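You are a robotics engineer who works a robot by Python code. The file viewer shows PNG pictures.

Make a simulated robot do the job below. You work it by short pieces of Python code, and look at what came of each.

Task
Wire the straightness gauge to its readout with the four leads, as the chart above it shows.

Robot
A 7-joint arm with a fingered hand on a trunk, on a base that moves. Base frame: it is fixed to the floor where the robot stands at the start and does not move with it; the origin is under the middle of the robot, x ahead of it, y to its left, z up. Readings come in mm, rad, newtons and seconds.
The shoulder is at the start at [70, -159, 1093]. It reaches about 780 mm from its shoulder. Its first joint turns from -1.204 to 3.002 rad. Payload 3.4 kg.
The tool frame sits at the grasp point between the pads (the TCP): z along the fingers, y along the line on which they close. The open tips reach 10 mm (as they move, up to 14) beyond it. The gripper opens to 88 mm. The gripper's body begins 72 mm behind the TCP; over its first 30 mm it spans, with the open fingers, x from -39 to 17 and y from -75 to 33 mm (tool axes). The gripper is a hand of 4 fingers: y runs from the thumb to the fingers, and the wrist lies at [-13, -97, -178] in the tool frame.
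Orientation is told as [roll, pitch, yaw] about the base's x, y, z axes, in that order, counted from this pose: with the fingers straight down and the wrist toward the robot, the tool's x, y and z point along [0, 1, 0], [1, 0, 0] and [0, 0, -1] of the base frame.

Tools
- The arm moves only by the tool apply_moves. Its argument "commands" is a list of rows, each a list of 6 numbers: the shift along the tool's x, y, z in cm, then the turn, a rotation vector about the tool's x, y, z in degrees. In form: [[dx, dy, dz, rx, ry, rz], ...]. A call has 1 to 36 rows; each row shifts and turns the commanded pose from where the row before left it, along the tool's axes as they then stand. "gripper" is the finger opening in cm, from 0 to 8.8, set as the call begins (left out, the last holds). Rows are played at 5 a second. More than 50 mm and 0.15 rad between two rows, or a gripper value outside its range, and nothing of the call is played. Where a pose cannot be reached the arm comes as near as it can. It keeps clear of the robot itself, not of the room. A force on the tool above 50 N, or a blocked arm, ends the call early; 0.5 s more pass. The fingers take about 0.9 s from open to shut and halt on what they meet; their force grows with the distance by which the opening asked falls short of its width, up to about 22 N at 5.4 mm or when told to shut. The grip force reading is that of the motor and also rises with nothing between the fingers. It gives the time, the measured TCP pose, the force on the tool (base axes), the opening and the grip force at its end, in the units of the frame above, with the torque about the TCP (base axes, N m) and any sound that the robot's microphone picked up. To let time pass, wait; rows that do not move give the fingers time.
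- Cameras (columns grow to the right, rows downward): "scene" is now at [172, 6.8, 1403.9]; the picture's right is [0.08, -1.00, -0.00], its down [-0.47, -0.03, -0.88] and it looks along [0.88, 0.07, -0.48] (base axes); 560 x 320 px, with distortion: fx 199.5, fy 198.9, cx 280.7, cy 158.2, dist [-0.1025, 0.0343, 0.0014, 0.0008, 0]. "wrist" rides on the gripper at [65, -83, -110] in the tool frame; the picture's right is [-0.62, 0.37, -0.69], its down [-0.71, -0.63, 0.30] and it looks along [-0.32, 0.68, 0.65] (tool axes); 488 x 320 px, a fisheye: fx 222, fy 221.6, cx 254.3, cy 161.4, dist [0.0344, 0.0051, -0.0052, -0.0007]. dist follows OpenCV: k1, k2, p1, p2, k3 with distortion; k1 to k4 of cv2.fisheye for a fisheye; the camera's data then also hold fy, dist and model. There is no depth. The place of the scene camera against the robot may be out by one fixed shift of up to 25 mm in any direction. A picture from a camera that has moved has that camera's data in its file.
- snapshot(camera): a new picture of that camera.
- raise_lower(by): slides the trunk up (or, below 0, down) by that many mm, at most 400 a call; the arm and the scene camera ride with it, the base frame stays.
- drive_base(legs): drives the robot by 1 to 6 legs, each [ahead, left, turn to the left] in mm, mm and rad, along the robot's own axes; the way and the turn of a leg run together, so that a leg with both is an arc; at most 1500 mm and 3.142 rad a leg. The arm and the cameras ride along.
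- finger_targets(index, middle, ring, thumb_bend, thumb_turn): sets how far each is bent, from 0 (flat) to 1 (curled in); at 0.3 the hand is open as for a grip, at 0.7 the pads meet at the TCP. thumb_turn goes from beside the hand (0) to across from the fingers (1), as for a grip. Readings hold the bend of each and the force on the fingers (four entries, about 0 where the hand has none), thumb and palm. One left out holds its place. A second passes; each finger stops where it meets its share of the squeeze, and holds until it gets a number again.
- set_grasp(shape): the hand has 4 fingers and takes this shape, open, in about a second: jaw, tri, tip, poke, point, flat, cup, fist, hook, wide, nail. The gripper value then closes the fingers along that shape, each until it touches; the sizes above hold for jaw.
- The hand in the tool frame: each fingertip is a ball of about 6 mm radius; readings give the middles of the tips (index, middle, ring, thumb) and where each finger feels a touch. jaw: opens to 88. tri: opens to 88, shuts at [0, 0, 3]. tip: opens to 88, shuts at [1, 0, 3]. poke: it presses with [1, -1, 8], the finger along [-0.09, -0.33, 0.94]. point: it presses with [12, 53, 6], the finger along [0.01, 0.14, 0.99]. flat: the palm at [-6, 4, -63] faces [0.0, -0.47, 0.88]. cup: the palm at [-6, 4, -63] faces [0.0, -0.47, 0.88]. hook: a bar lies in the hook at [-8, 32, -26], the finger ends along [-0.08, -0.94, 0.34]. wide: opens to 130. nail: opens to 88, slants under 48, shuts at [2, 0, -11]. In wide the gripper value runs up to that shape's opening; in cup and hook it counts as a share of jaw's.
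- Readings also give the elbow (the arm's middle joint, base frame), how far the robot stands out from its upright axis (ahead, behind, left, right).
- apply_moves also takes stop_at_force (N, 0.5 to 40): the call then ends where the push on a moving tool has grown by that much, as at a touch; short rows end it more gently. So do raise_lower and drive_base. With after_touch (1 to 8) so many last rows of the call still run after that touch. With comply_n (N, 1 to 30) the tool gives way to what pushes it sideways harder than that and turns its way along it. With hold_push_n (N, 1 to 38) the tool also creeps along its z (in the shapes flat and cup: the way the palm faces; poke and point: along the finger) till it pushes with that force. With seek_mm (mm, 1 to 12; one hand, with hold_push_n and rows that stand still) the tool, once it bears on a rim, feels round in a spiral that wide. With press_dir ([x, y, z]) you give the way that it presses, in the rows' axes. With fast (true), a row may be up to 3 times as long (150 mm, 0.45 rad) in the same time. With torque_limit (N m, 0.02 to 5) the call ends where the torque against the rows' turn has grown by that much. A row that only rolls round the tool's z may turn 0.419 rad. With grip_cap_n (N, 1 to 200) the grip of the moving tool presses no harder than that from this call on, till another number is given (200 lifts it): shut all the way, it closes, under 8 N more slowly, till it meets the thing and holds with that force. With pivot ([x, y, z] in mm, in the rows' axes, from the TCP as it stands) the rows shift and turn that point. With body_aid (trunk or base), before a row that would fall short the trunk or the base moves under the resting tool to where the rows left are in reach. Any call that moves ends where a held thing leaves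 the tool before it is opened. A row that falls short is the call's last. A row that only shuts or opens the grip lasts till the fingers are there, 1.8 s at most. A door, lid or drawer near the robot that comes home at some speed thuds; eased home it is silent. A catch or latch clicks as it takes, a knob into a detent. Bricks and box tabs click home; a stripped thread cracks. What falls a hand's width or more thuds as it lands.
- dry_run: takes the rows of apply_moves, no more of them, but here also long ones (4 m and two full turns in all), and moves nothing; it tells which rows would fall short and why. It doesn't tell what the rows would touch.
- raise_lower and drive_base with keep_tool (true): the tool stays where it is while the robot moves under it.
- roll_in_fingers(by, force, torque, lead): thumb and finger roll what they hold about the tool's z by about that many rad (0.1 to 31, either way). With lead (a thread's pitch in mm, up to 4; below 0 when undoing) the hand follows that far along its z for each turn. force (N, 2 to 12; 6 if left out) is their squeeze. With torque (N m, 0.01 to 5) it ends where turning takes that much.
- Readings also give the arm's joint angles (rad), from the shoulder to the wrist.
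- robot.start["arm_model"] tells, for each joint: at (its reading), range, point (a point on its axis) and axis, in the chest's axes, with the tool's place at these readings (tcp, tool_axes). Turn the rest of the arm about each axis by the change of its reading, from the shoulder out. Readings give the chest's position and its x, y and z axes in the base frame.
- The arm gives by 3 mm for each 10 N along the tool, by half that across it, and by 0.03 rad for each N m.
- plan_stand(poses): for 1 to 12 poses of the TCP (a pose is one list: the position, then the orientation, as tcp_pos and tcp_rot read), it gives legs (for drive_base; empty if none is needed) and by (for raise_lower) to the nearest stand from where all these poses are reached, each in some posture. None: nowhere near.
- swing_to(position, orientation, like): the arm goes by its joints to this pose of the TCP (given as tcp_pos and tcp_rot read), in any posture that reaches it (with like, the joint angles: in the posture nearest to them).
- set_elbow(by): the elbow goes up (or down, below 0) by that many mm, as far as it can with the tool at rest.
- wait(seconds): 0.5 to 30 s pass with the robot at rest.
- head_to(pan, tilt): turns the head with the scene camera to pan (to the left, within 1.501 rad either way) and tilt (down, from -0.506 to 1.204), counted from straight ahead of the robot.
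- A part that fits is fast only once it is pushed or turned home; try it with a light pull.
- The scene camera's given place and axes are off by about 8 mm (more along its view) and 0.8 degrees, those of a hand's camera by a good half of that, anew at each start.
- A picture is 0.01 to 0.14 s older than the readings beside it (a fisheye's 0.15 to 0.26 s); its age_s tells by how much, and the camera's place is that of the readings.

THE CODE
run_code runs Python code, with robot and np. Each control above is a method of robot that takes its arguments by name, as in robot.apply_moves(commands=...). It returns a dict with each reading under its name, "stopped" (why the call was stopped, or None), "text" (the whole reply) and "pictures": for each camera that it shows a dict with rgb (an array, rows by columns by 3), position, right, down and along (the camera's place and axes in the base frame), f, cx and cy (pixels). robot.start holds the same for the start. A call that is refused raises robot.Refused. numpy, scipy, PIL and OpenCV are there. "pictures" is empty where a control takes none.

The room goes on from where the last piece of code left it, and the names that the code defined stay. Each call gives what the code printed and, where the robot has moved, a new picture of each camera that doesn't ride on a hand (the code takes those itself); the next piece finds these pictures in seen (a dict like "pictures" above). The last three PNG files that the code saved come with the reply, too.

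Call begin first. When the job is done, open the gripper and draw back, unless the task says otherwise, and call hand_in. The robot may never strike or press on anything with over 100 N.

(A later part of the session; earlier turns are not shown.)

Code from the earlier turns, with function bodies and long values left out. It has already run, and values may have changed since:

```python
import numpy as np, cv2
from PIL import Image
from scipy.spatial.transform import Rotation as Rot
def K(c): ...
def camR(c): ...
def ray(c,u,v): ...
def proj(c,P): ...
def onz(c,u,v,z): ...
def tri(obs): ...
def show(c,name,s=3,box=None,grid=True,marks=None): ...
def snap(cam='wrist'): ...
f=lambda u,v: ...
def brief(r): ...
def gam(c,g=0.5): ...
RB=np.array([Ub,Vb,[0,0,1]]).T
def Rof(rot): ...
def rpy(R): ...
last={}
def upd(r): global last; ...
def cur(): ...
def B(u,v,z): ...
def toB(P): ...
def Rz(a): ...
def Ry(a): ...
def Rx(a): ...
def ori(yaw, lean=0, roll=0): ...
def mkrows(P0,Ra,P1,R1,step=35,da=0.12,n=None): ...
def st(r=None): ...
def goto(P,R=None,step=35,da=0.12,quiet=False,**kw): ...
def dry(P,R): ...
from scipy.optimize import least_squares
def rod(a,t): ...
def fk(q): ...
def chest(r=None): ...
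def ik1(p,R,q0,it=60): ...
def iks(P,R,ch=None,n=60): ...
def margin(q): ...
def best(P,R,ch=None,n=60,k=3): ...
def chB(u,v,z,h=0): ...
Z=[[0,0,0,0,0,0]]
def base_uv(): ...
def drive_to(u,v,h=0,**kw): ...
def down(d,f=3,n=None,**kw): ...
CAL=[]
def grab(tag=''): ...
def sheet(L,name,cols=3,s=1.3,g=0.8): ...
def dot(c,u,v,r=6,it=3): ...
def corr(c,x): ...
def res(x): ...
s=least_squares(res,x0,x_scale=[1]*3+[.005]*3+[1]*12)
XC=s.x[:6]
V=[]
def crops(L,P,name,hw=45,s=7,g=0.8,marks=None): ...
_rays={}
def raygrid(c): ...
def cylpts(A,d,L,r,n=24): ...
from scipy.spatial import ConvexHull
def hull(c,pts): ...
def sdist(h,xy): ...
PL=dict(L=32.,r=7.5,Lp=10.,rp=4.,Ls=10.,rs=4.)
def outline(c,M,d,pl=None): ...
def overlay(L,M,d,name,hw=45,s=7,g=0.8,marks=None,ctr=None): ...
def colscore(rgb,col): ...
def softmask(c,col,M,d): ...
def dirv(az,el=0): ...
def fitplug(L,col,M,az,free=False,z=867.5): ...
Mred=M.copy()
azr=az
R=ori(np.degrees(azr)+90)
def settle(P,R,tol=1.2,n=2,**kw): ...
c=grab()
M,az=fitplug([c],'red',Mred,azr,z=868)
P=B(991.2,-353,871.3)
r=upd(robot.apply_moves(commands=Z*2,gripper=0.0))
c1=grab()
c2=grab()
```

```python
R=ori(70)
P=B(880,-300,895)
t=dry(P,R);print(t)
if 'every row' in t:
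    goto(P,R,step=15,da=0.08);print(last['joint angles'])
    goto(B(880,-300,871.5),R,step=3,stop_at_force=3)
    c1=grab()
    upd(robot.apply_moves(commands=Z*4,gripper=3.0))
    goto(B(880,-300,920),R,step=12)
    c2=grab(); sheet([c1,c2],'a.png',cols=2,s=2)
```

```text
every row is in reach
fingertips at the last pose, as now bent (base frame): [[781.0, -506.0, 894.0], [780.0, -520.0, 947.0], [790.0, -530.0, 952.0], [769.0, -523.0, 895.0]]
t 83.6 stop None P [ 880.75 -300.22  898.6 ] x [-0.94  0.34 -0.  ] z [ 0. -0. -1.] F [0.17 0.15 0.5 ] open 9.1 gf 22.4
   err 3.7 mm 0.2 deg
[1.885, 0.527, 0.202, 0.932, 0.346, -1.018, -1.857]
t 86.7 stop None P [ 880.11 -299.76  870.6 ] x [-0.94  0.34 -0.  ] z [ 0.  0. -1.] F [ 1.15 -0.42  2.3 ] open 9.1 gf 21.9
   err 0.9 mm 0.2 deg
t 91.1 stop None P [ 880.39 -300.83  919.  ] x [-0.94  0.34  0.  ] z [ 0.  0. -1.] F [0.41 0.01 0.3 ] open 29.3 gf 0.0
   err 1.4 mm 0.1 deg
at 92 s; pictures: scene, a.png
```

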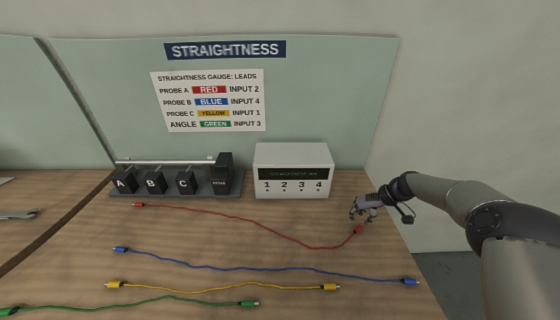

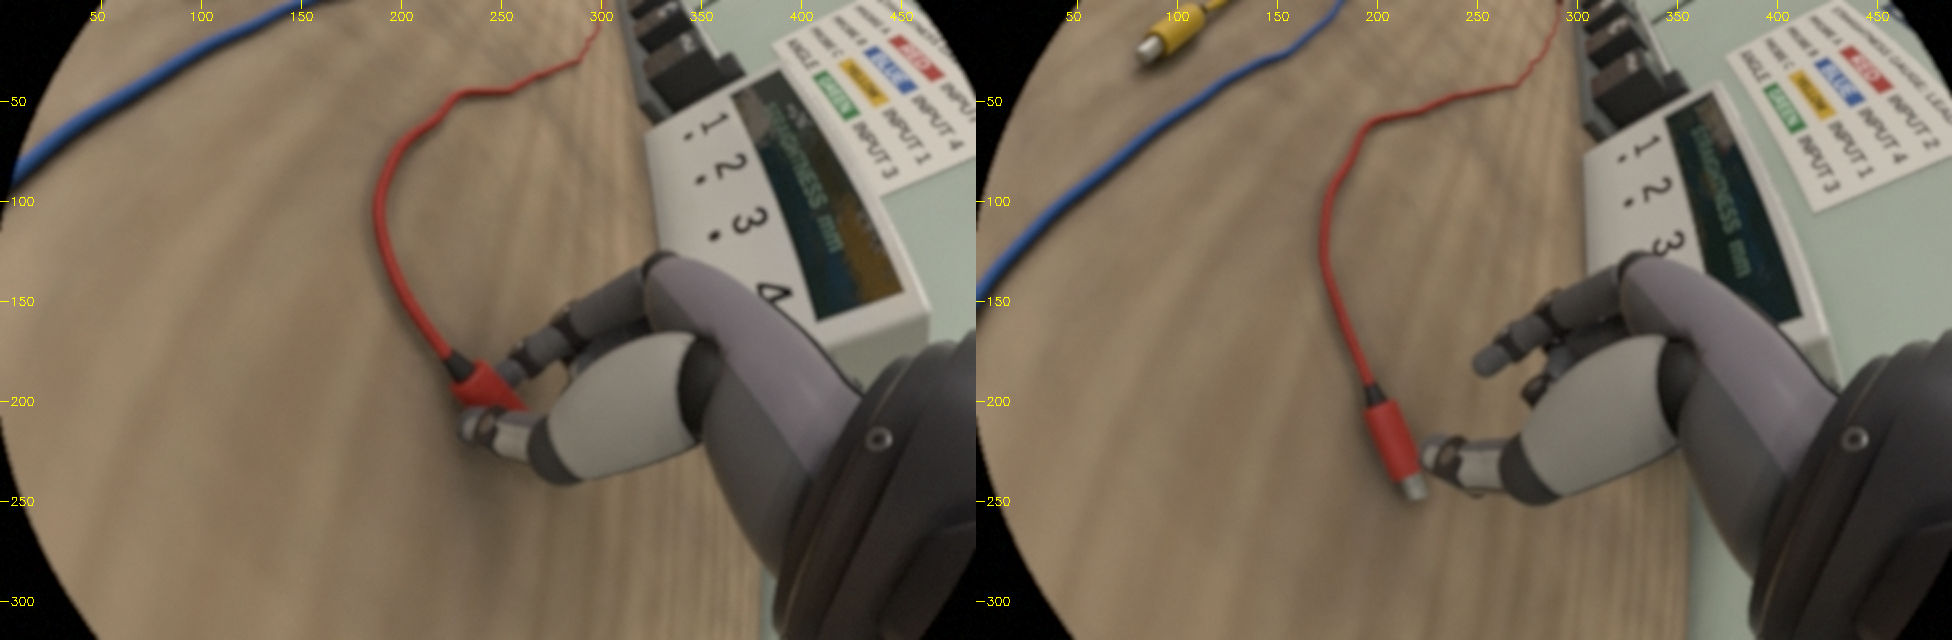

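```python
M,az=fitplug([c2],'red',B(878,-303,868),np.radians(-45),z=868)
Mred,azr=M,az
LEAN=35
goto(B(860,-290,960),ori(0),quiet=True)
for P,R in [(B(850,-280,950),ori(-70,20)),(Mred+[0,0,45]-dirv(azr)*20,ori(np.degrees(azr)-90,LEAN))]:
    t=dry(P,R)
    if 'every row' not in t: print(t); break
    goto(P,R); print(last['joint angles'])
c=grab();M,az=fitplug([c2,c],'red',Mred,azr,z=868)
overlay([c2,c],M,dirv(az),'a.png',hw=60,s=6);
```

```text
plug [ 882.23 -306.25  868.62] az -47.3 [] cost 30.9
t 98.5 stop None P [ 850.31 -280.12  952.2 ] x [0.88 0.32 0.34] z [ 0.32  0.12 -0.94] F [-0.13  0.9   0.8 ] open 28.7 gf 0.1
   err 2.2 mm 0.2 deg
[2.365, 0.333, 0.19, 1.874, 1.309, 0.764, -0.384]
t 100.9 stop None P [ 869.88 -292.33  911.9 ] x [ 0.55 -0.6   0.57] z [ 0.39 -0.42 -0.82] F [ 0.84  0.74 -0.6 ] open 28.7 gf 0.1
   err 2.2 mm 0.2 deg
[1.888, 0.098, 0.347, 1.152, 1.932, 1.415, 0.182]
plug [ 882.9  -307.09  868.69] az -45.2 [] cost 79.4
at 101 s; pictures: scene, a.png
```

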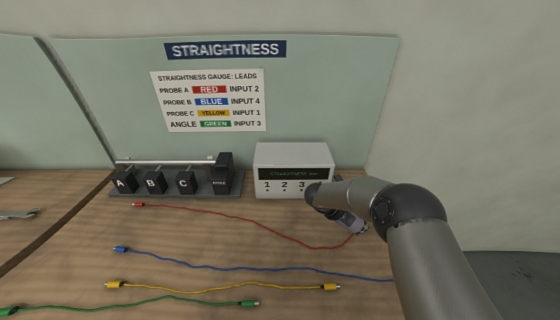

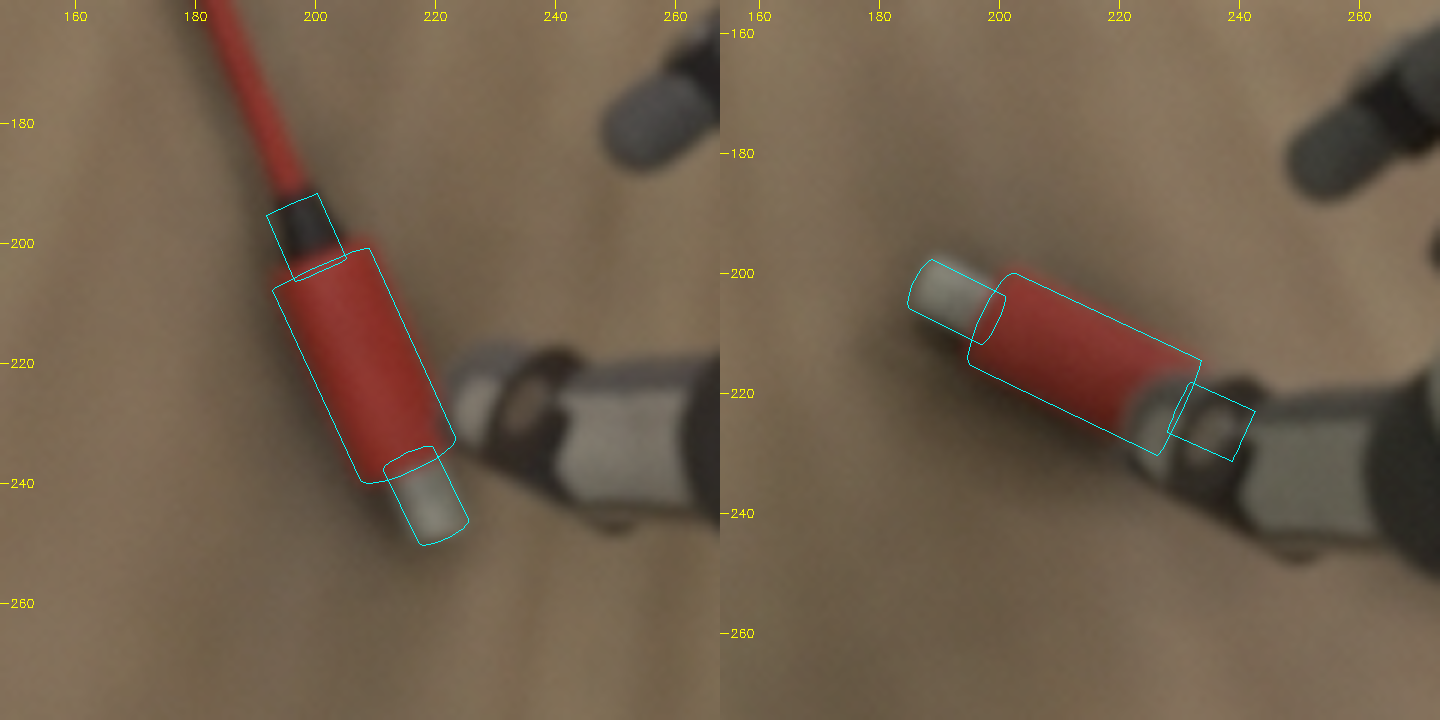

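```python
def thumbw(c,cc,xy):
    T=c['P']+c['R']@c['tips'][3]; t=proj(cc,T)[0]
    a=t+[1.0,0.0]; b=t+[60,8]
    s=np.clip(((xy-a)@(b-a))/((b-a)@(b-a)),0,1)
    dd=np.linalg.norm(xy-a-s[:,None]*(b-a),axis=1)
    return (dd>11.5+s*8).astype(float)
def fitplug(L,col,M,az,z=868,quiet=False):
    for blur in (3,0.8):
        D=[softmask(c,col,M,None) for c in L]; W=[thumbw(c,d[0],d[2]) for c,d in zip(L,D)]
        def rs(x):
            d=dirv(x[3]);out=[]
            for (cc,m,xy),w in zip(D,W):
                out.append(w*(1/(1+np.exp(np.clip(sdist(hull(cc,cylpts(x[:3]-d*PL['L']/2,d,PL['L'],PL['r'])),xy)/blur,-30,30)))-m))
            return np.r_[np.concatenate(out),(x[2]-z)*2.0]
        s=least_squares(rs,np.r_[M,az],x_scale=[1,1,1,.05]);M=s.x[:3];az=s.x[3]
    if not quiet: print('plug',toB(M),'az',np.degrees(az).round(1),'cost',round(s.cost,1))
    return M,az
fitplug([c],'red',Mred,azr);fitplug([c2],'red',Mred,azr)
M,az=fitplug([c2,c],'red',Mred,azr)
PIN=np.array([0,0,2.8])
def pickpose(M,az,back=5,lean=LEAN,dz=0.5):
    R=ori(np.degrees(az)-90,lean); G=M-dirv(az)*back; G[2]=868+dz
    return G-R@PIN,R
P,R=pickpose(M,az);print(toB(P))
goto(P+[0,0,12],R); settle(P+[0,0,12],R)
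goto(P,R,step=3,stop_at_force=2.5)
c1=grab()
r=upd(robot.apply_moves(commands=Z*5,gripper=0.0));print(r['text'])
c2=grab()
overlay([c1,c2],M,dirv(az),'a.png',hw=60,s=6);
```

```text
plug [ 882.85 -307.16  868.07] az -46.6 cost 2.5
plug [ 882.57 -306.09  868.19] az -46.5 cost 30.3
plug [ 882.61 -306.46  868.49] az -46.8 cost 34.0
[ 878.09 -301.64  870.79]
t 102.1 stop None P [ 877.48 -302.32  882.3 ] x [ 0.56 -0.6   0.57] z [ 0.39 -0.42 -0.82] F [-0.01 -0.73 -0.3 ] open 28.7 gf 0.0
   err 1.0 mm 0.1 deg
t 103.3 stop None P [ 879.04 -299.63  870.8 ] x [ 0.56 -0.6   0.58] z [ 0.39 -0.42 -0.82] F [ 0.82  0.01 -0.4 ] open 28.7 gf 0.0
   err 2.2 mm 0.2 deg
t: 105.8
tcp_pos: [773.6, -513.7, 870.9]
tcp_rot: [0.613, -0.003, -2.646]
wrist_force: [0.0, 0.5, -0.1]
mean force: [-0.05, -0.01, -0.1]
moment: [-0.01, -0.01, 0.01]
opening: 7.2
gripper_force: 22.1
shape: tip
bend: [0.66, 1.0, 1.0, 0.63, 1.0]
finger forces: [20.5, 0.0, 0.1, 0.1, 20.2, 0.0]
fingertips: [[0.6, 8.5, 4.2], [-7.0, -2.9, -47.3], [-21.2, -5.1, -53.9], [-0.3, -13.1, 1.4]]
touch: [[1.4, 6.3, 3.6], -, -, [0.5, -9.7, 2.5]]
joint angles: [1.745, 0.084, 0.337, 1.002, 1.906, 1.386, 0.152]
elbow: [572.5, -368.6, 1192.9]
joints allow a turn about the tool's z of: [3.316, -5.934]
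trunk travel left (down, up): [-793.0, 47.0]
robot x, y, heading: [281.7, -114.2, -0.26]
stands out: [657.0, 235.0, 257.0, 280.0]
chest position: [279.2, -115.0, 1170.6]
chest axes: [[0.967, -0.2546, -0.001], [0.2546, 0.967, 0.0008], [0.0008, -0.001, 1.0]]
head pan, tilt: [0.002, 0.599]
at 106 s; pictures: scene, a.png
```

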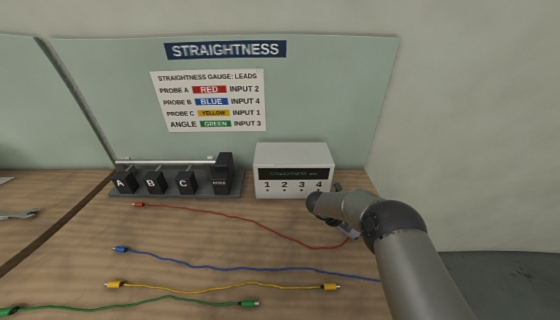

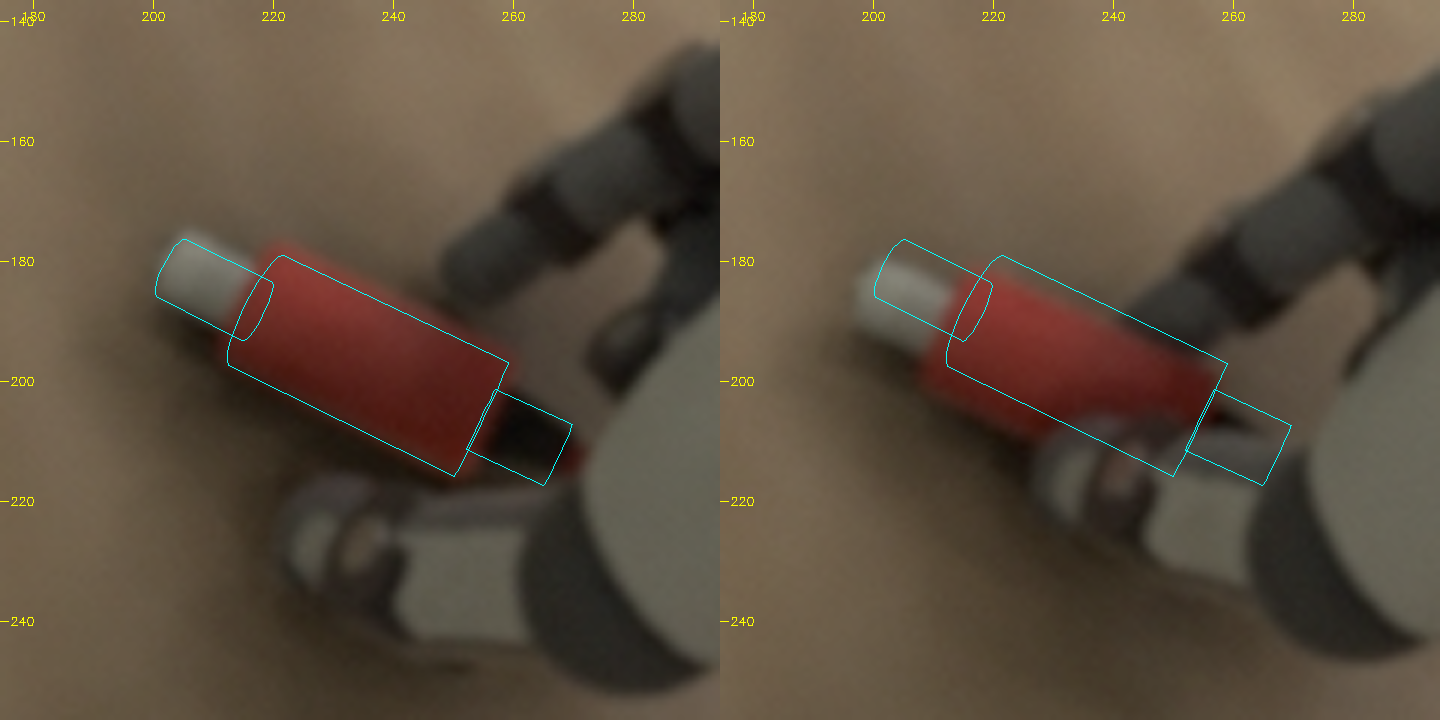

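```python
# fixed camera-in-tool transform (mean of all the views, corrected)
ALL=CAL+V+[c,c1,c2]
def camtool(L):
    t=np.mean([k['R'].T@(corr(k,XC)['position']-k['P']) for k in L],0)
    R=Rot.from_matrix([k['R'].T@camR(corr(k,XC)) for k in L]).mean().as_matrix()
    return t,R
CT,CR=camtool(ALL);print(CT,CR)
def toolcam(c):
    d=dict(c);d['position']=CT;d['right'],d['down'],d['along']=CR.T;return d
def posefromcam(c):
    cc=corr(c,XC);R=camR(cc)@CR.T;return cc['position']-R@CT,R
def fuse(c):
    P,R=posefromcam(c); Rm=Rot.from_matrix([R,c['R']]).mean().as_matrix()
    return 0.5*(corr(c,XC)['position']-Rm@CT)+0.5*c['P'],Rm
PL.update(L=31.)
M,az=fitplug([c2],'red',M,az)
Pc,Rc=posefromcam(c2);Mt=Rc.T@(M-Pc);dt=Rc.T@dirv(az);print('in tool',Mt,dt)
P,R=cur()
goto(P+[0,0,45],R,step=10)
c3=grab()
Rins=ori(-90,LEAN)
goto(B(930,-120,915),Rins,step=20,da=0.08);print(last['joint angles'])
c4=grab()
def ovt(L,Mt,dt,name,hw=45,s=7,marks=None,g=0.8):
    ims=[]
    for c in L:
        tc=toolcam(c);u,v=proj(tc,Mt+dt*10)[0].astype(int)
        o=show(gam(c,g),None,s,(u-hw,v-hw,u+hw,v+hw),marks=None if marks is None else proj(corr(c,XC),marks))
        for h in outline(tc,Mt,dt): cv2.polylines(o,[((h-[u-hw,v-hw]+.5)*s).round().astype(np.int32)],True,(0,255,255),1)
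        ims.append(o)
    Image.fromarray(np.hstack(ims)).save(name)
ovt([c2,c3,c4],Mt,dt,'a.png'); print(c4['tips'])
show(c4,'b.png',2)
```

```text
[  65.79  -85.99 -111.7 ] [[-0.61 -0.72 -0.32]
 [ 0.37 -0.62  0.69]
 [-0.7   0.3   0.65]]
plug [ 885.04 -304.69  868.27] az -42.9 cost 12.5
in tool [ 4.93 -1.36  8.07] [ 0.82 -0.07  0.58]
t 107.9 stop None P [ 878.6  -301.09  915.8 ] x [ 0.56 -0.6   0.58] z [ 0.39 -0.42 -0.82] F [ 0.17 -0.26 -1.2 ] open 7.2 gf 21.6
   err 1.8 mm 0.0 deg
t 111.4 stop None P [ 928.41 -119.47  914.9 ] x [0.82 0.   0.57] z [ 0.57 -0.   -0.82] F [-0.51  0.38  0.4 ] open 7.1 gf 22.0
   err 1.7 mm 0.3 deg
[1.948, -0.131, 0.433, 1.269, 1.607, 1.1, -0.038]
[[  0.6   8.5   4.2]
 [ -7.   -2.1 -50.5]
 [-20.2  -3.8 -55.1]
 [  0.7 -13.4   1.5]]
at 112 s; pictures: scene, a.png, b.png
```

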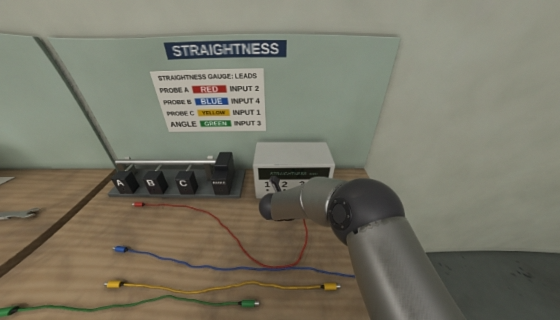

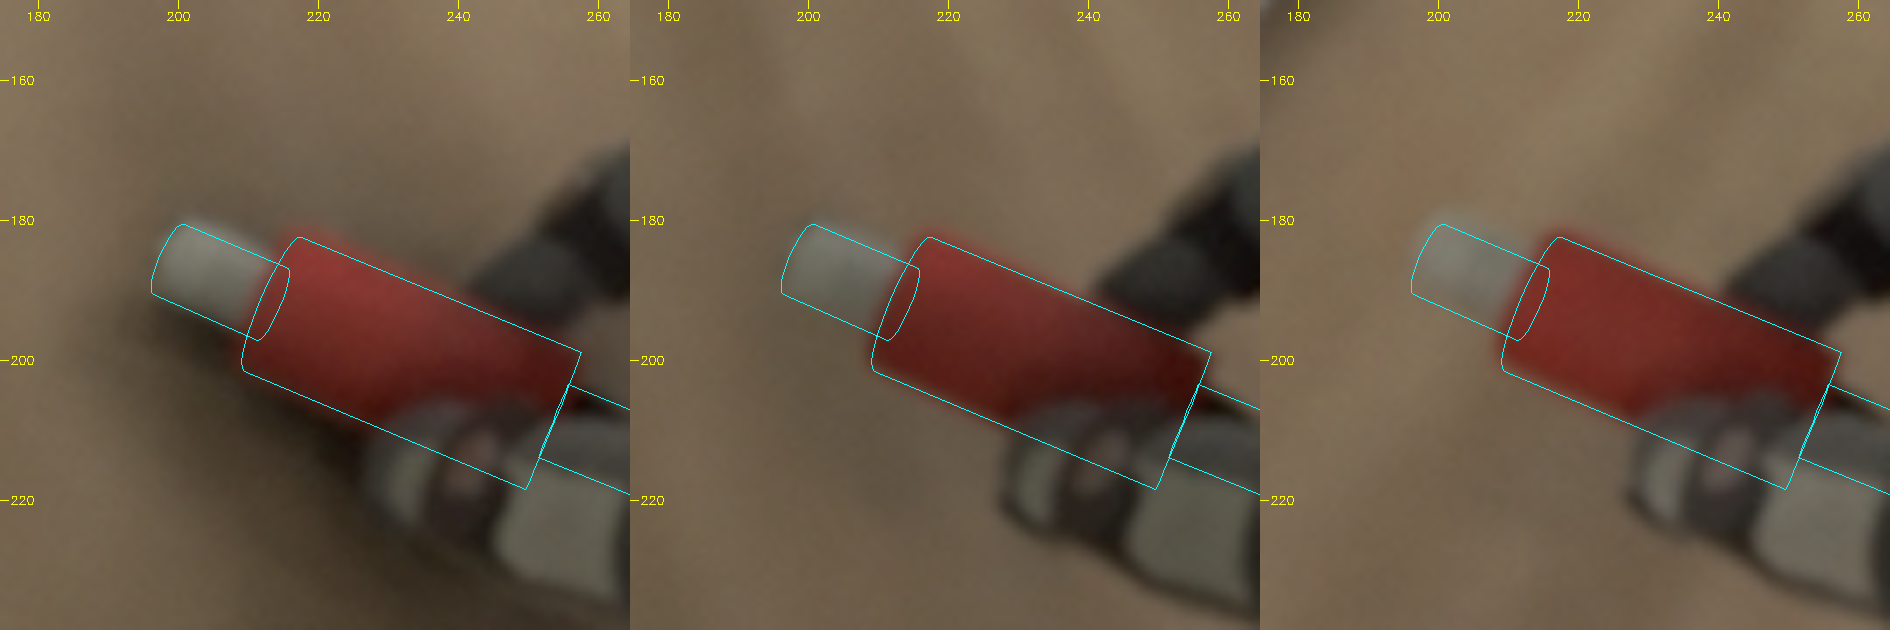

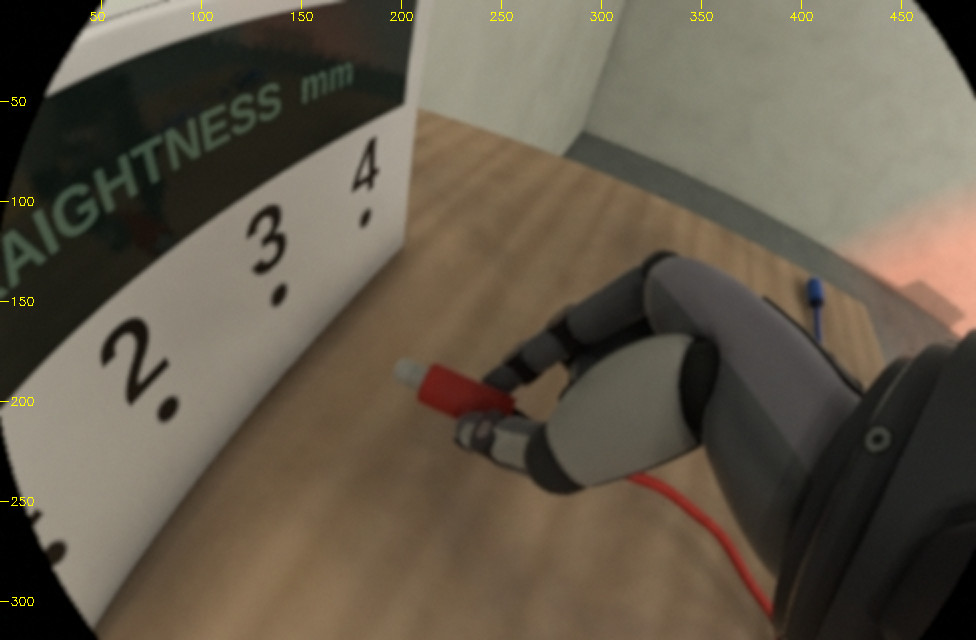

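```python
SOCK={k+1:p for k,p in enumerate(s.x[6:].reshape(-1,3))} if False else {1:B(1027.3,8.5,910),2:B(1028.4,-56.2,910.4),3:B(1029.7,-120.9,910.6),4:B(1031.2,-185.7,910.7)}
NRM={k:dirv(np.radians(0.8)) for k in SOCK}
Mt=np.array([5.3,-2.1,7.3])
def inspose(S,n,Mt,dt,gap):
    # hand pose that puts the plug's pin tip gap mm before the face, axis along n
    R=ori(-90,LEAN); a=R@dt
    ax=np.cross(a,n); R=Rot.from_rotvec(ax/max(np.linalg.norm(ax),1e-9)*np.arcsin(np.linalg.norm(ax))).as_matrix()@R
    tipT=Mt+dt*(PL['L']/2+PL['Lp'])
    return S-n*gap-R@tipT,R
P,R=inspose(SOCK[2],NRM[2],Mt,dt,30);print(toB(P),dry(P,R))
goto(P,R,step=15);c5=grab()
P,R=inspose(SOCK[2],NRM[2],Mt,dt,10)
goto(P,R,step=4,stop_at_force=3);c6=grab()
ovt([c5,c6],Mt,dt,'a.png',hw=70,s=6,marks=np.array([SOCK[k] for k in SOCK]))
for k in (c5,c6):
    Pf,Rf=fuse(k);print('tip',toB(Pf+Rf@(Mt+dt*27.5)),'dir',toB(Rf@dt))
show(c6,'b.png',2)
```

```text
[962.26 -58.63 913.31] every row is in reach
fingertips at the last pose, as now bent (base frame): [[916.0, -311.0, 912.0], [883.0, -289.0, 951.0], [870.0, -282.0, 947.0], [922.0, -289.0, 913.0]]
t 113.4 stop None P [962.61 -55.84 915.  ] x [ 0.81 -0.04  0.58] z [ 0.58 -0.03 -0.81] F [-0.04 -0.63 -0.2 ] open 7.1 gf 22.1
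   err 3.3 mm 0.6 deg
t 115.5 stop None P [982.   -60.76 913.3 ] x [ 0.82 -0.05  0.57] z [ 0.57 -0.03 -0.82] F [ 0.81 -0.72  0.4 ] open 7.1 gf 22.8
   err 2.4 mm 0.3 deg
tip [998.71 -54.06 911.26] dir [1.   0.02 0.01]
tip [1018.65  -57.71  909.83] dir [ 1.    0.01 -0.  ]
at 116 s; pictures: scene, a.png, b.png
```

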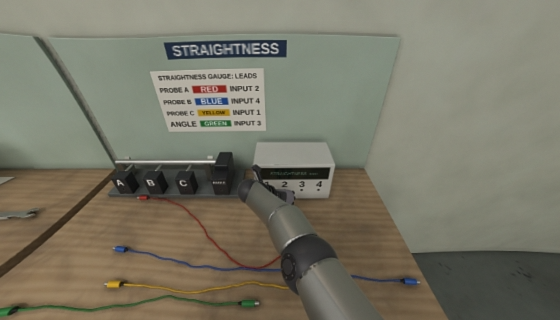

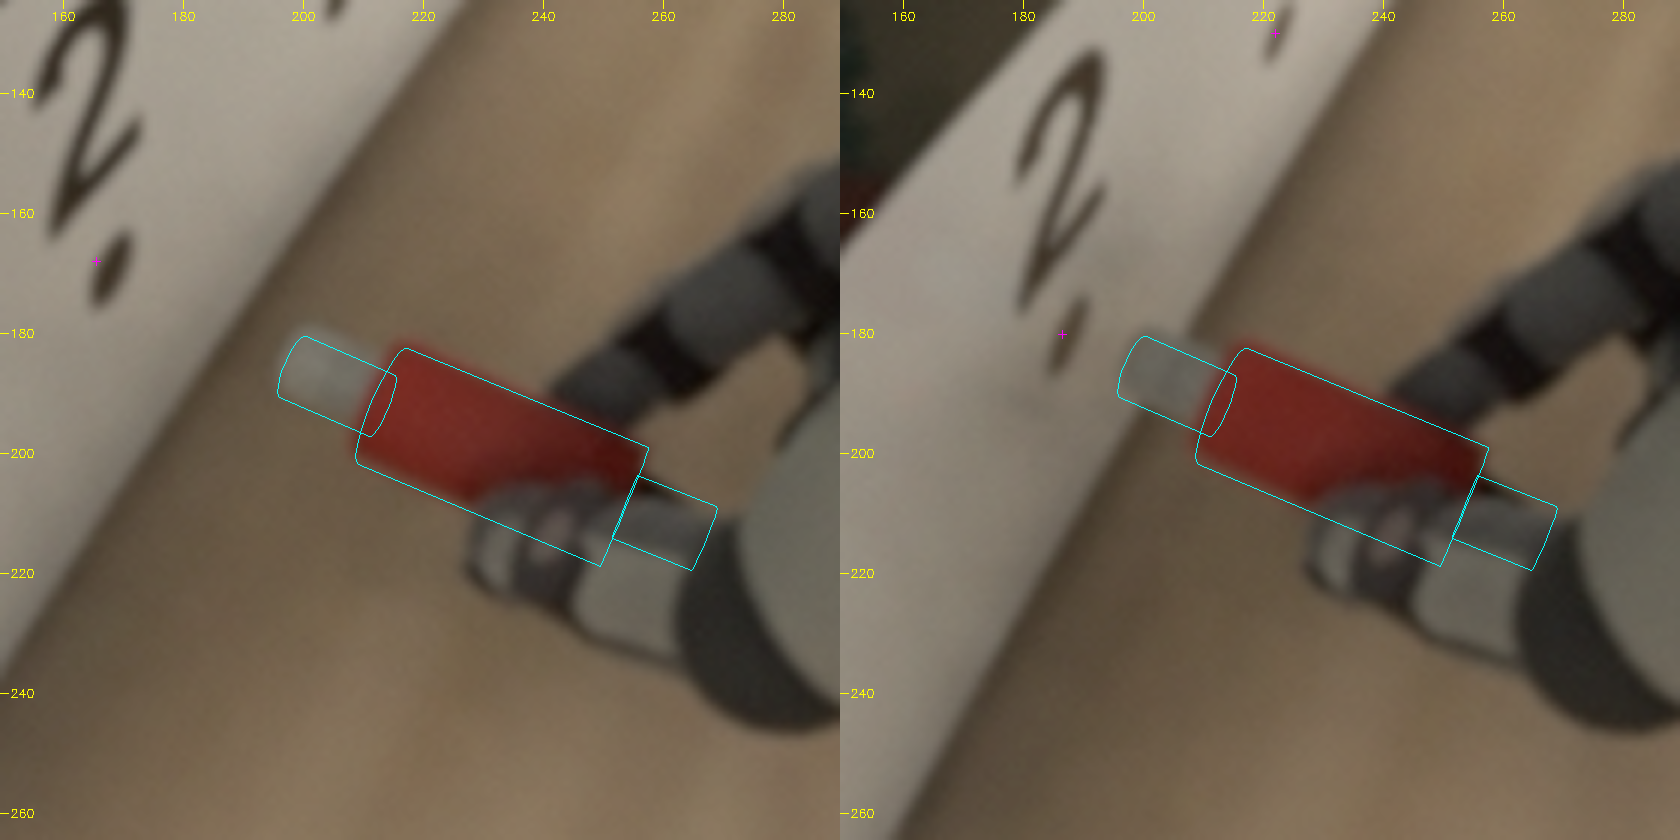

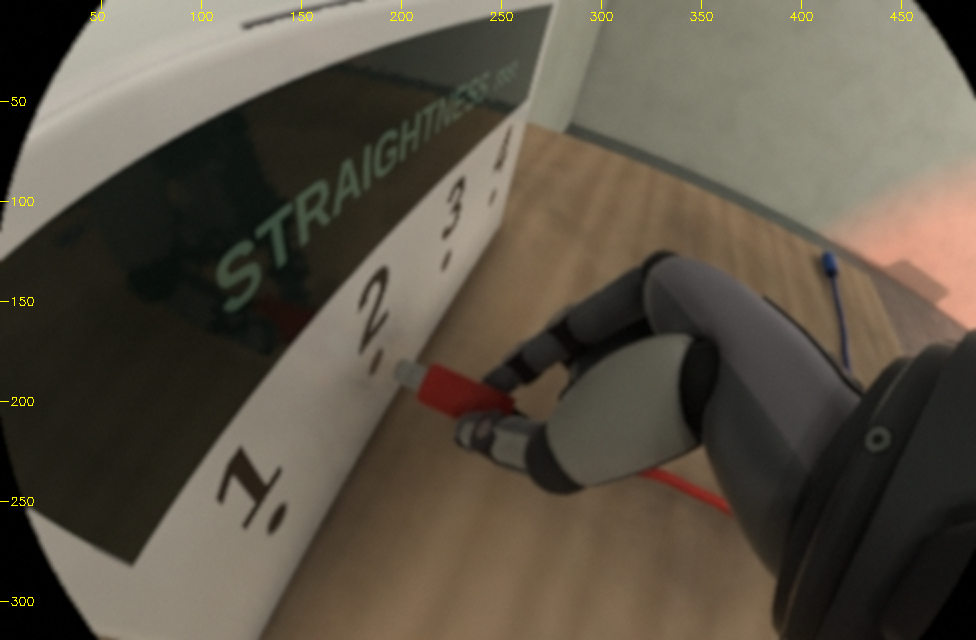

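```python
def rel(dw,step=2,n=None,**kw):
    P,R=cur();return upd(robot.apply_moves(commands=mkrows(P,R,P+np.array(dw,float),R,step=step,n=n),**kw))
def tipinfo(c,k):
    Pf,Rf=fuse(c);T=Pf+Rf@(Mt+dt*(PL['L']/2+PL['Lp']));print('tip-socket',toB(T-SOCK[k]),'dir',toB(Rf@dt))
rel(B(0,1.2,0.3))
r=rel(NRM[2]*23,step=1.5,stop_at_force=5);print(r['text'])
c7=grab();st();tipinfo(c7,2)
ovt([c7],Mt,dt,'a.png',hw=60,s=7)
```

```text
t: 118.0
tcp_pos: [936.5, -309.8, 913.5]
tcp_rot: [0.611, 0.0, -1.886]
wrist_force: [-0.8, 0.6, 0.5]
moment: [0.0, 0.0, 0.0]
opening: 6.4
gripper_force: 22.2
shape: tip
bend: [0.67, 1.0, 1.0, 0.63, 1.0]
finger forces: [20.4, 0.0, 0.1, 0.0, 19.9, 0.0]
fingertips: [[0.8, 7.9, 3.9], [-7.0, -2.1, -50.5], [-20.2, -3.8, -55.1], [0.7, -13.4, 1.5]]
touch: [[1.1, 5.8, 3.6], -, -, [0.1, -8.9, 2.5]]
joint angles: [1.452, -0.332, 0.791, 0.281, 1.379, 1.344, -0.508]
elbow: [580.5, -243.8, 1121.1]
out of reach, approached as far as the arm can: row 5 (row 5: the arm is stretched; short by 3.0 mm and 0.0 rad)
joints allow a turn about the tool's z of: [0.0, -2.618]
trunk travel left (down, up): [-793.0, 47.0]
robot x, y, heading: [281.7, -114.2, -0.26]
stands out: [698.0, 235.0, 257.0, 251.0]
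chest position: [280.3, -115.3, 1172.4]
chest axes: [[0.967, -0.2547, -0.0012], [0.2547, 0.967, 0.0005], [0.0011, -0.0008, 1.0]]
head pan, tilt: [0.002, 0.599]
t 118.5 stop None P [984.43 -60.53 913.5 ] x [ 0.82 -0.05  0.57] z [ 0.57 -0.03 -0.82] F [0.69 0.91 0.3 ] open 6.4 gf 21.9
tip-socket [-7.54 -1.48 -0.32] dir [ 1.    0.01 -0.  ]
at 118 s; pictures: scene, a.png
```

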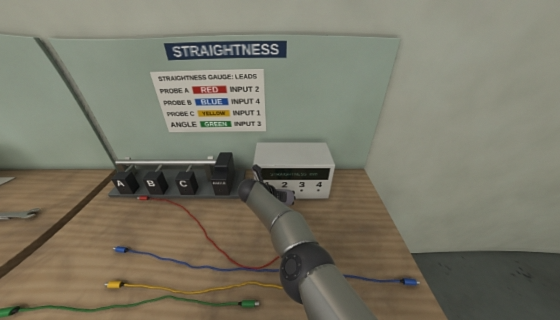

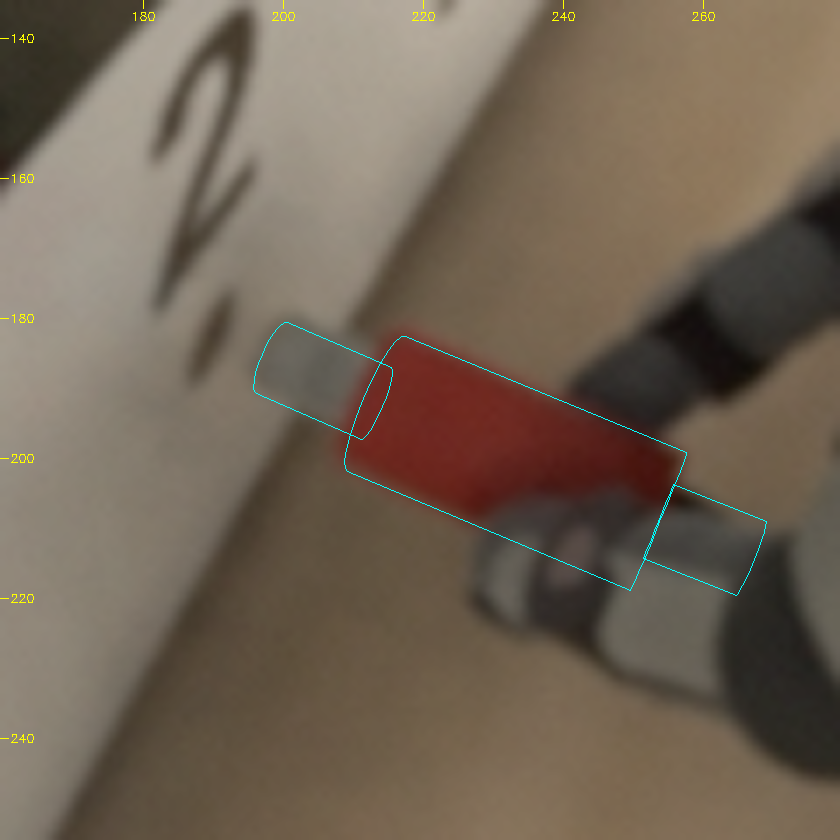

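```python
rel(-NRM[2]*40,step=10)
drive_to(330,150,keep_tool=True);st();print(last['joint angles'])
P,R=inspose(SOCK[2],NRM[2],Mt,dt,-25);print(dry(P,R))
c=grab();ovt([c],Mt,dt,'a.png',hw=60,s=7);print(c['tips'],last['opening'])
```

```text
base [328.53 151.85   0.  ] None [628.0, 251.0, 262.0, 324.0]
t 124.4 stop None P [944.25 -58.   915.5 ] x [ 0.82 -0.04  0.57] z [ 0.57 -0.03 -0.82] F [ 0.48  0.54 -0.6 ] open 6.4 gf 22.1
[1.916, 0.384, 0.623, 1.511, 1.154, 1.223, -0.026]
every row is in reach
fingertips at the last pose, as now bent (base frame): [[969.0, -323.0, 910.0], [936.0, -302.0, 949.0], [923.0, -296.0, 945.0], [974.0, -303.0, 911.0]]
[[  0.8   7.9   3.9]
 [ -7.   -2.1 -50.5]
 [-20.2  -3.8 -55.1]
 [  0.7 -13.4   1.5]] 6.4
at 125 s; pictures: scene, a.png
```

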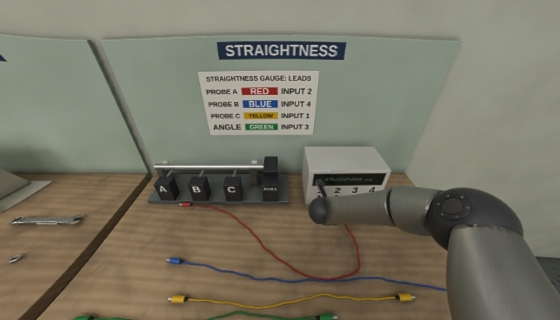

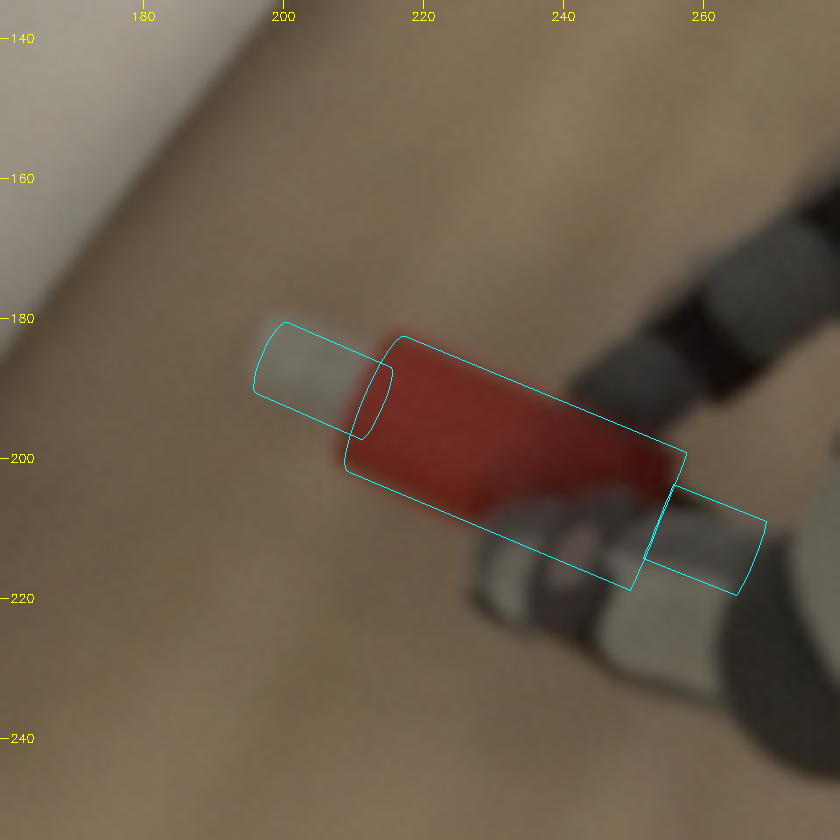

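```python
def tipT(): return Mt+dt*(PL['L']/2+PL['Lp'])
def align(k,gap=8,n=3,usedot=True):
    S=SOCK[k];N=NRM[k]
    P,R=inspose(S,N,Mt,dt,gap+8);goto(P,R,step=12,quiet=True)
    E=[];Ds=[];cs=[]
    for i in range(n):
        rel(N*8/n,step=3);c=grab();cs.append(c)
        Pf,Rf=fuse(c);e=Pf+Rf@tipT()-S;E.append(e-N*(e@N));Ds.append(Rf@dt)
    e=np.mean(E,0);print('lateral errs',[toB(x)[1:].round(1).tolist() for x in E],'gap',round(-(Pf+Rf@tipT()-S)@N,1),'dir',toB(np.mean(Ds,0)).round(3))
    rel(-e);c=grab();return c
def axismarks(c,k):
    Pc,Rc=posefromcam(c);T=Pc+Rc@tipT();N=NRM[k];g=(SOCK[k]-T)@N
    return np.array([T+N*g,SOCK[k]])
c=align(2);tipinfo(c,2)
r=rel(NRM[2]*24,step=1.5,stop_at_force=5);print(r['text'])
c7=grab();st();tipinfo(c7,2)
ovt([c,c7],Mt,dt,'a.png',hw=50,s=8)
```

```text
lateral errs [[1.9, -1.3], [2.3, -0.7], [3.1, -0.9]] gap 8.2 dir [ 1.    0.01 -0.  ]
tip-socket [-7.35  0.17  1.21] dir [ 1.    0.01 -0.  ]
t: 133.8
tcp_pos: [949.3, -311.6, 915.1]
tcp_rot: [0.614, 0.001, -1.885]
wrist_force: [-1.8, -1.2, -0.5]
moment: [0.04, -0.01, -0.02]
opening: 6.2
gripper_force: 22.0
shape: tip
bend: [0.67, 1.0, 1.0, 0.63, 1.0]
finger forces: [19.6, 0.0, 0.0, 0.0, 18.7, 0.0]
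fingertips: [[0.8, 7.9, 3.9], [-7.0, -2.1, -50.5], [-20.2, -3.8, -55.1], [0.5, -12.8, 1.8]]
touch: [[-0.2, 5.9, 3.6], -, -, [-1.8, -10.1, 3.6]]
joint angles: [1.799, 0.291, 0.665, 1.175, 1.234, 1.159, -0.222]
elbow: [628.3, -239.3, 1213.5]
joints allow a turn about the tool's z of: [1.222, -4.014]
trunk travel left (down, up): [-794.0, 46.0]
robot x, y, heading: [359.0, 64.7, -0.25]
stands out: [680.0, 251.0, 262.0, 299.0]
chest position: [356.2, 63.8, 1170.2]
chest axes: [[0.9676, -0.2525, -0.0006], [0.2525, 0.9676, 0.0012], [0.0003, -0.0013, 1.0]]
head pan, tilt: [0.002, 0.599]
stopped in row 12: the force on the tool changed by as much as was asked; the commanded pose now lies on the row's line, as far along as the tool got
t 134.3 stop None P [997.11 -58.84 915.  ] x [ 0.82 -0.05  0.58] z [ 0.58 -0.03 -0.82] F [-2.45 -1.68 -0.6 ] open 6.2 gf 21.5
tip-socket [ 5.57 -0.2   0.98] dir [ 1.    0.01 -0.  ]
at 134 s; pictures: scene, a.png
```

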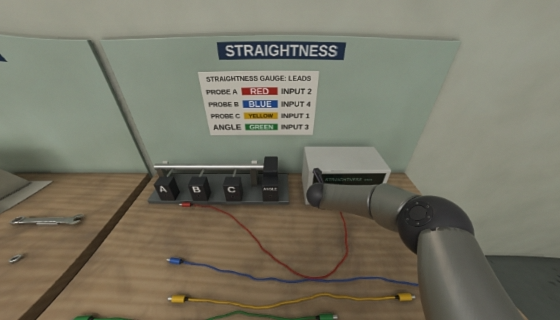

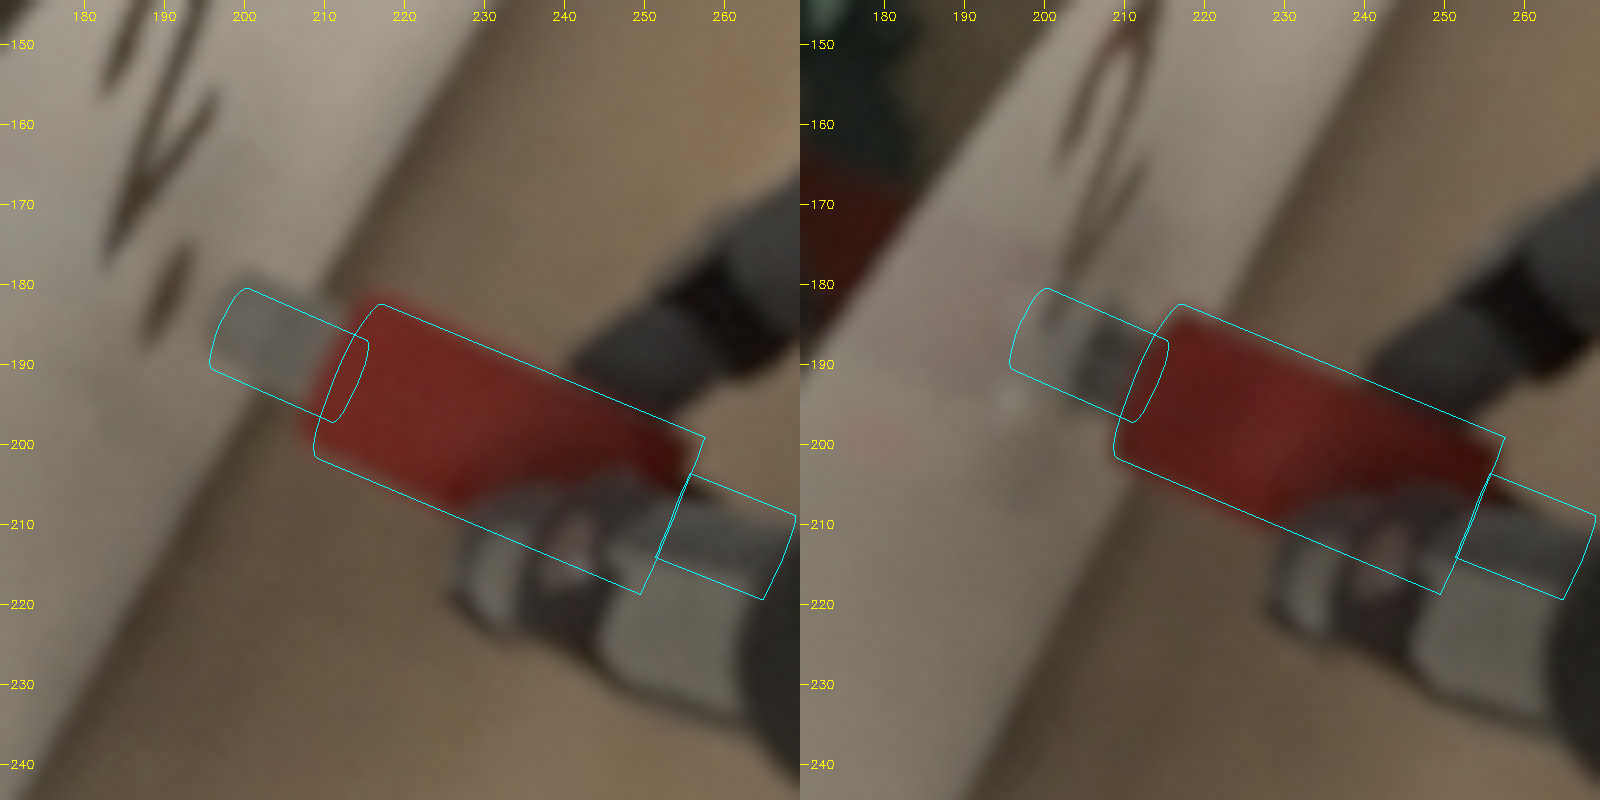

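```python
r=rel(NRM[2]*12,step=1.0,stop_at_force=14);print(r['text'])
c8=grab();st();tipinfo(c8,2)
ovt([c7,c8],Mt,dt,'a.png',hw=50,s=8)
```

```text
t: 137.0
tcp_pos: [954.8, -313.7, 915.1]
tcp_rot: [0.609, -0.001, -1.886]
wrist_force: [-11.9, 1.3, 1.2]
moment: [0.04, 0.04, -0.01]
opening: 6.1
gripper_force: 22.1
shape: tip
bend: [0.67, 1.0, 1.0, 0.63, 1.0]
finger forces: [20.9, 0.0, 0.0, 0.0, 19.7, 0.1]
fingertips: [[0.8, 7.9, 3.9], [-7.0, -2.1, -50.5], [-20.2, -3.8, -55.1], [-0.9, -13.1, 1.8]]
touch: [[-0.4, 6.3, 3.2], -, -, [-1.3, -8.9, 2.6]]
joint angles: [1.772, 0.271, 0.675, 1.101, 1.253, 1.15, -0.267]
elbow: [633.0, -230.9, 1204.4]
joints allow a turn about the tool's z of: [0.873, -3.665]
trunk travel left (down, up): [-794.0, 46.0]
robot x, y, heading: [359.0, 64.7, -0.25]
stands out: [687.0, 252.0, 262.0, 292.0]
chest position: [352.4, 63.8, 1171.0]
chest axes: [[0.9676, -0.2526, 0.0017], [0.2526, 0.9676, 0.0012], [-0.0019, -0.0007, 1.0]]
head pan, tilt: [0.002, 0.599]
heard: snap
t 137.5 stop None P [1003.24  -59.7   915.1 ] x [ 0.82 -0.05  0.57] z [ 0.57 -0.03 -0.82] F [-12.25  -1.78   0.8 ] open 6.0 gf 21.8
tip-socket [11.68 -0.73  1.01] dir [ 1.    0.01 -0.01]
at 137 s; pictures: scene, a.png
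```

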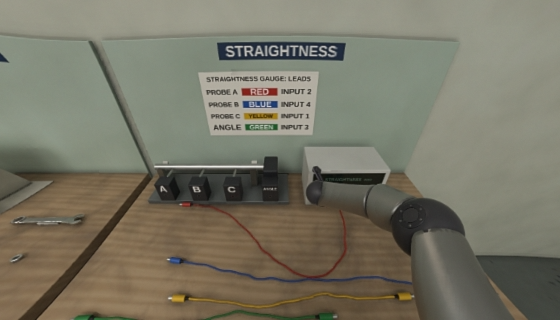

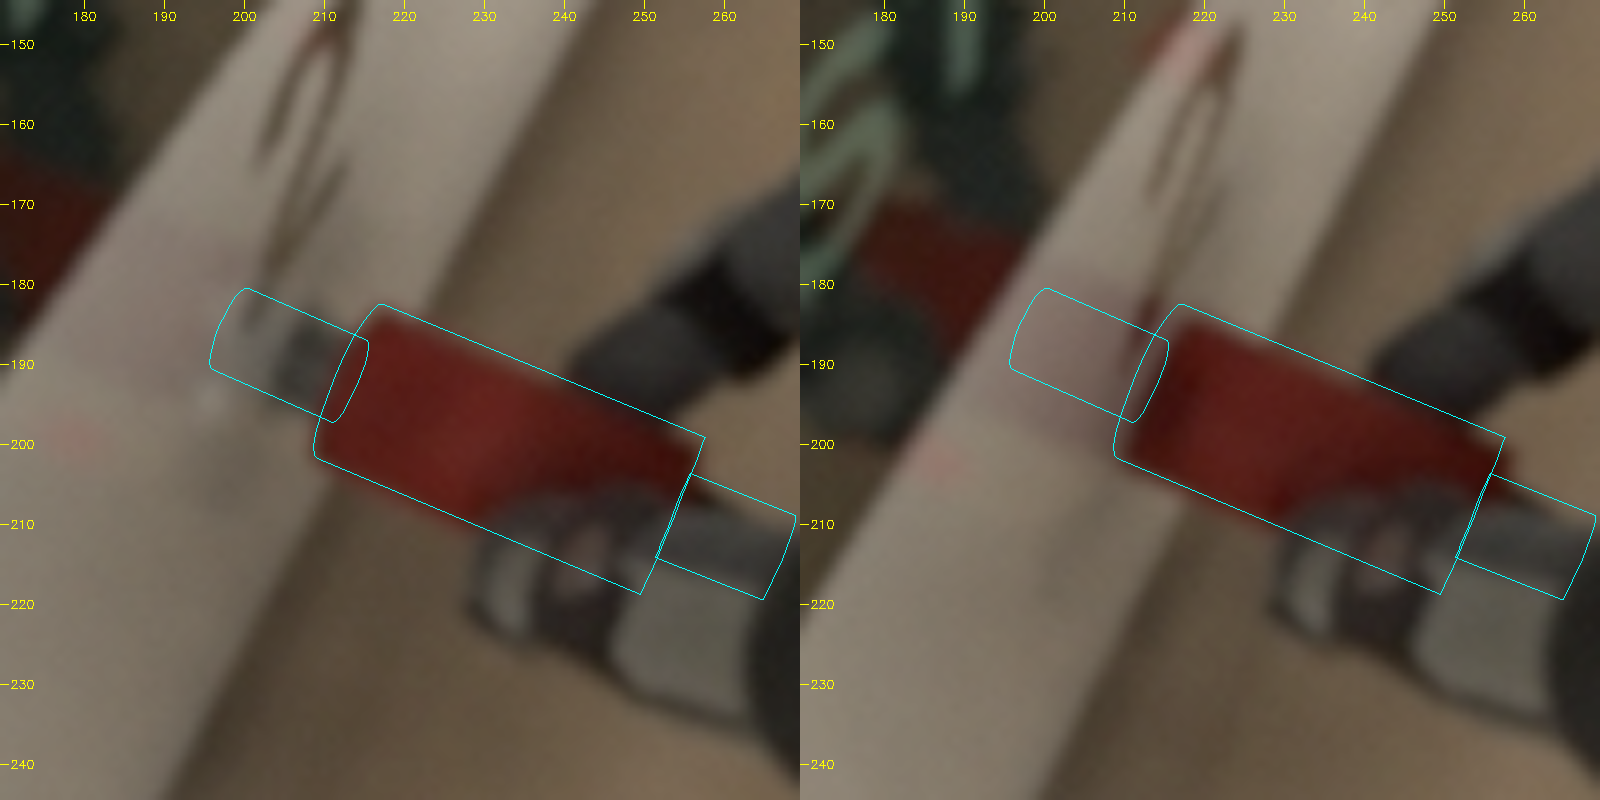

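```python
def F(): return toB(last.get('mean force',last['wrist_force']))
def tug(k,fmax=2.0,n=10):
    for i in range(n):
        f=toB(last['wrist_force'])[0]
        d=np.clip((fmax+0.5-f)*0.3,0.5,2.5)
        P,R=cur();r=upd(robot.apply_moves(commands=mkrows(P,R,P-NRM[k]*d,R,n=1)+Z*3))
        print(' back %.1f'%d,toB(r['tcp_pos']),F(),r.get('heard',''))
        if F()[0]>fmax: break
tug(2)
c9=grab()
ovt([c8,c9],Mt,dt,'a.png',hw=50,s=8)
print(last.keys())
```

```text
back 2.5 [1002.83  -59.71  915.  ] [-9.3  -2.06  1.18] 
 back 2.5 [1002.84  -58.98  915.  ] [-6.01 -2.08  1.07] 
 back 2.5 [1002.11  -58.97  914.8 ] [-2.57 -2.02  1.08] 
 back 1.3 [1001.82  -58.63  914.8 ] [-0.27 -1.62  0.35] 
 back 0.7 [1001.56  -57.66  914.  ] [ 0.41 -1.24  0.42] 
 back 0.8 [1001.37  -57.71  913.9 ] [ 1.94 -1.48  0.54] 
 back 0.5 [1001.2   -57.45  913.8 ] [ 2.49 -2.15  0.68] 
dict_keys(['stopped', 'text', 't', 'tcp_pos', 'tcp_rot', 'wrist_force', 'mean force', 'moment', 'opening', 'gripper_force', 'shape', 'bend', 'finger forces', 'fingertips', 'touch', 'joint angles', 'elbow', 'trunk travel left (down, up)', 'robot x, y, heading', 'stands out', 'chest position', 'chest axes', 'head pan, tilt', 'pictures'])
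at 145 s; pictures: scene, a.png
```

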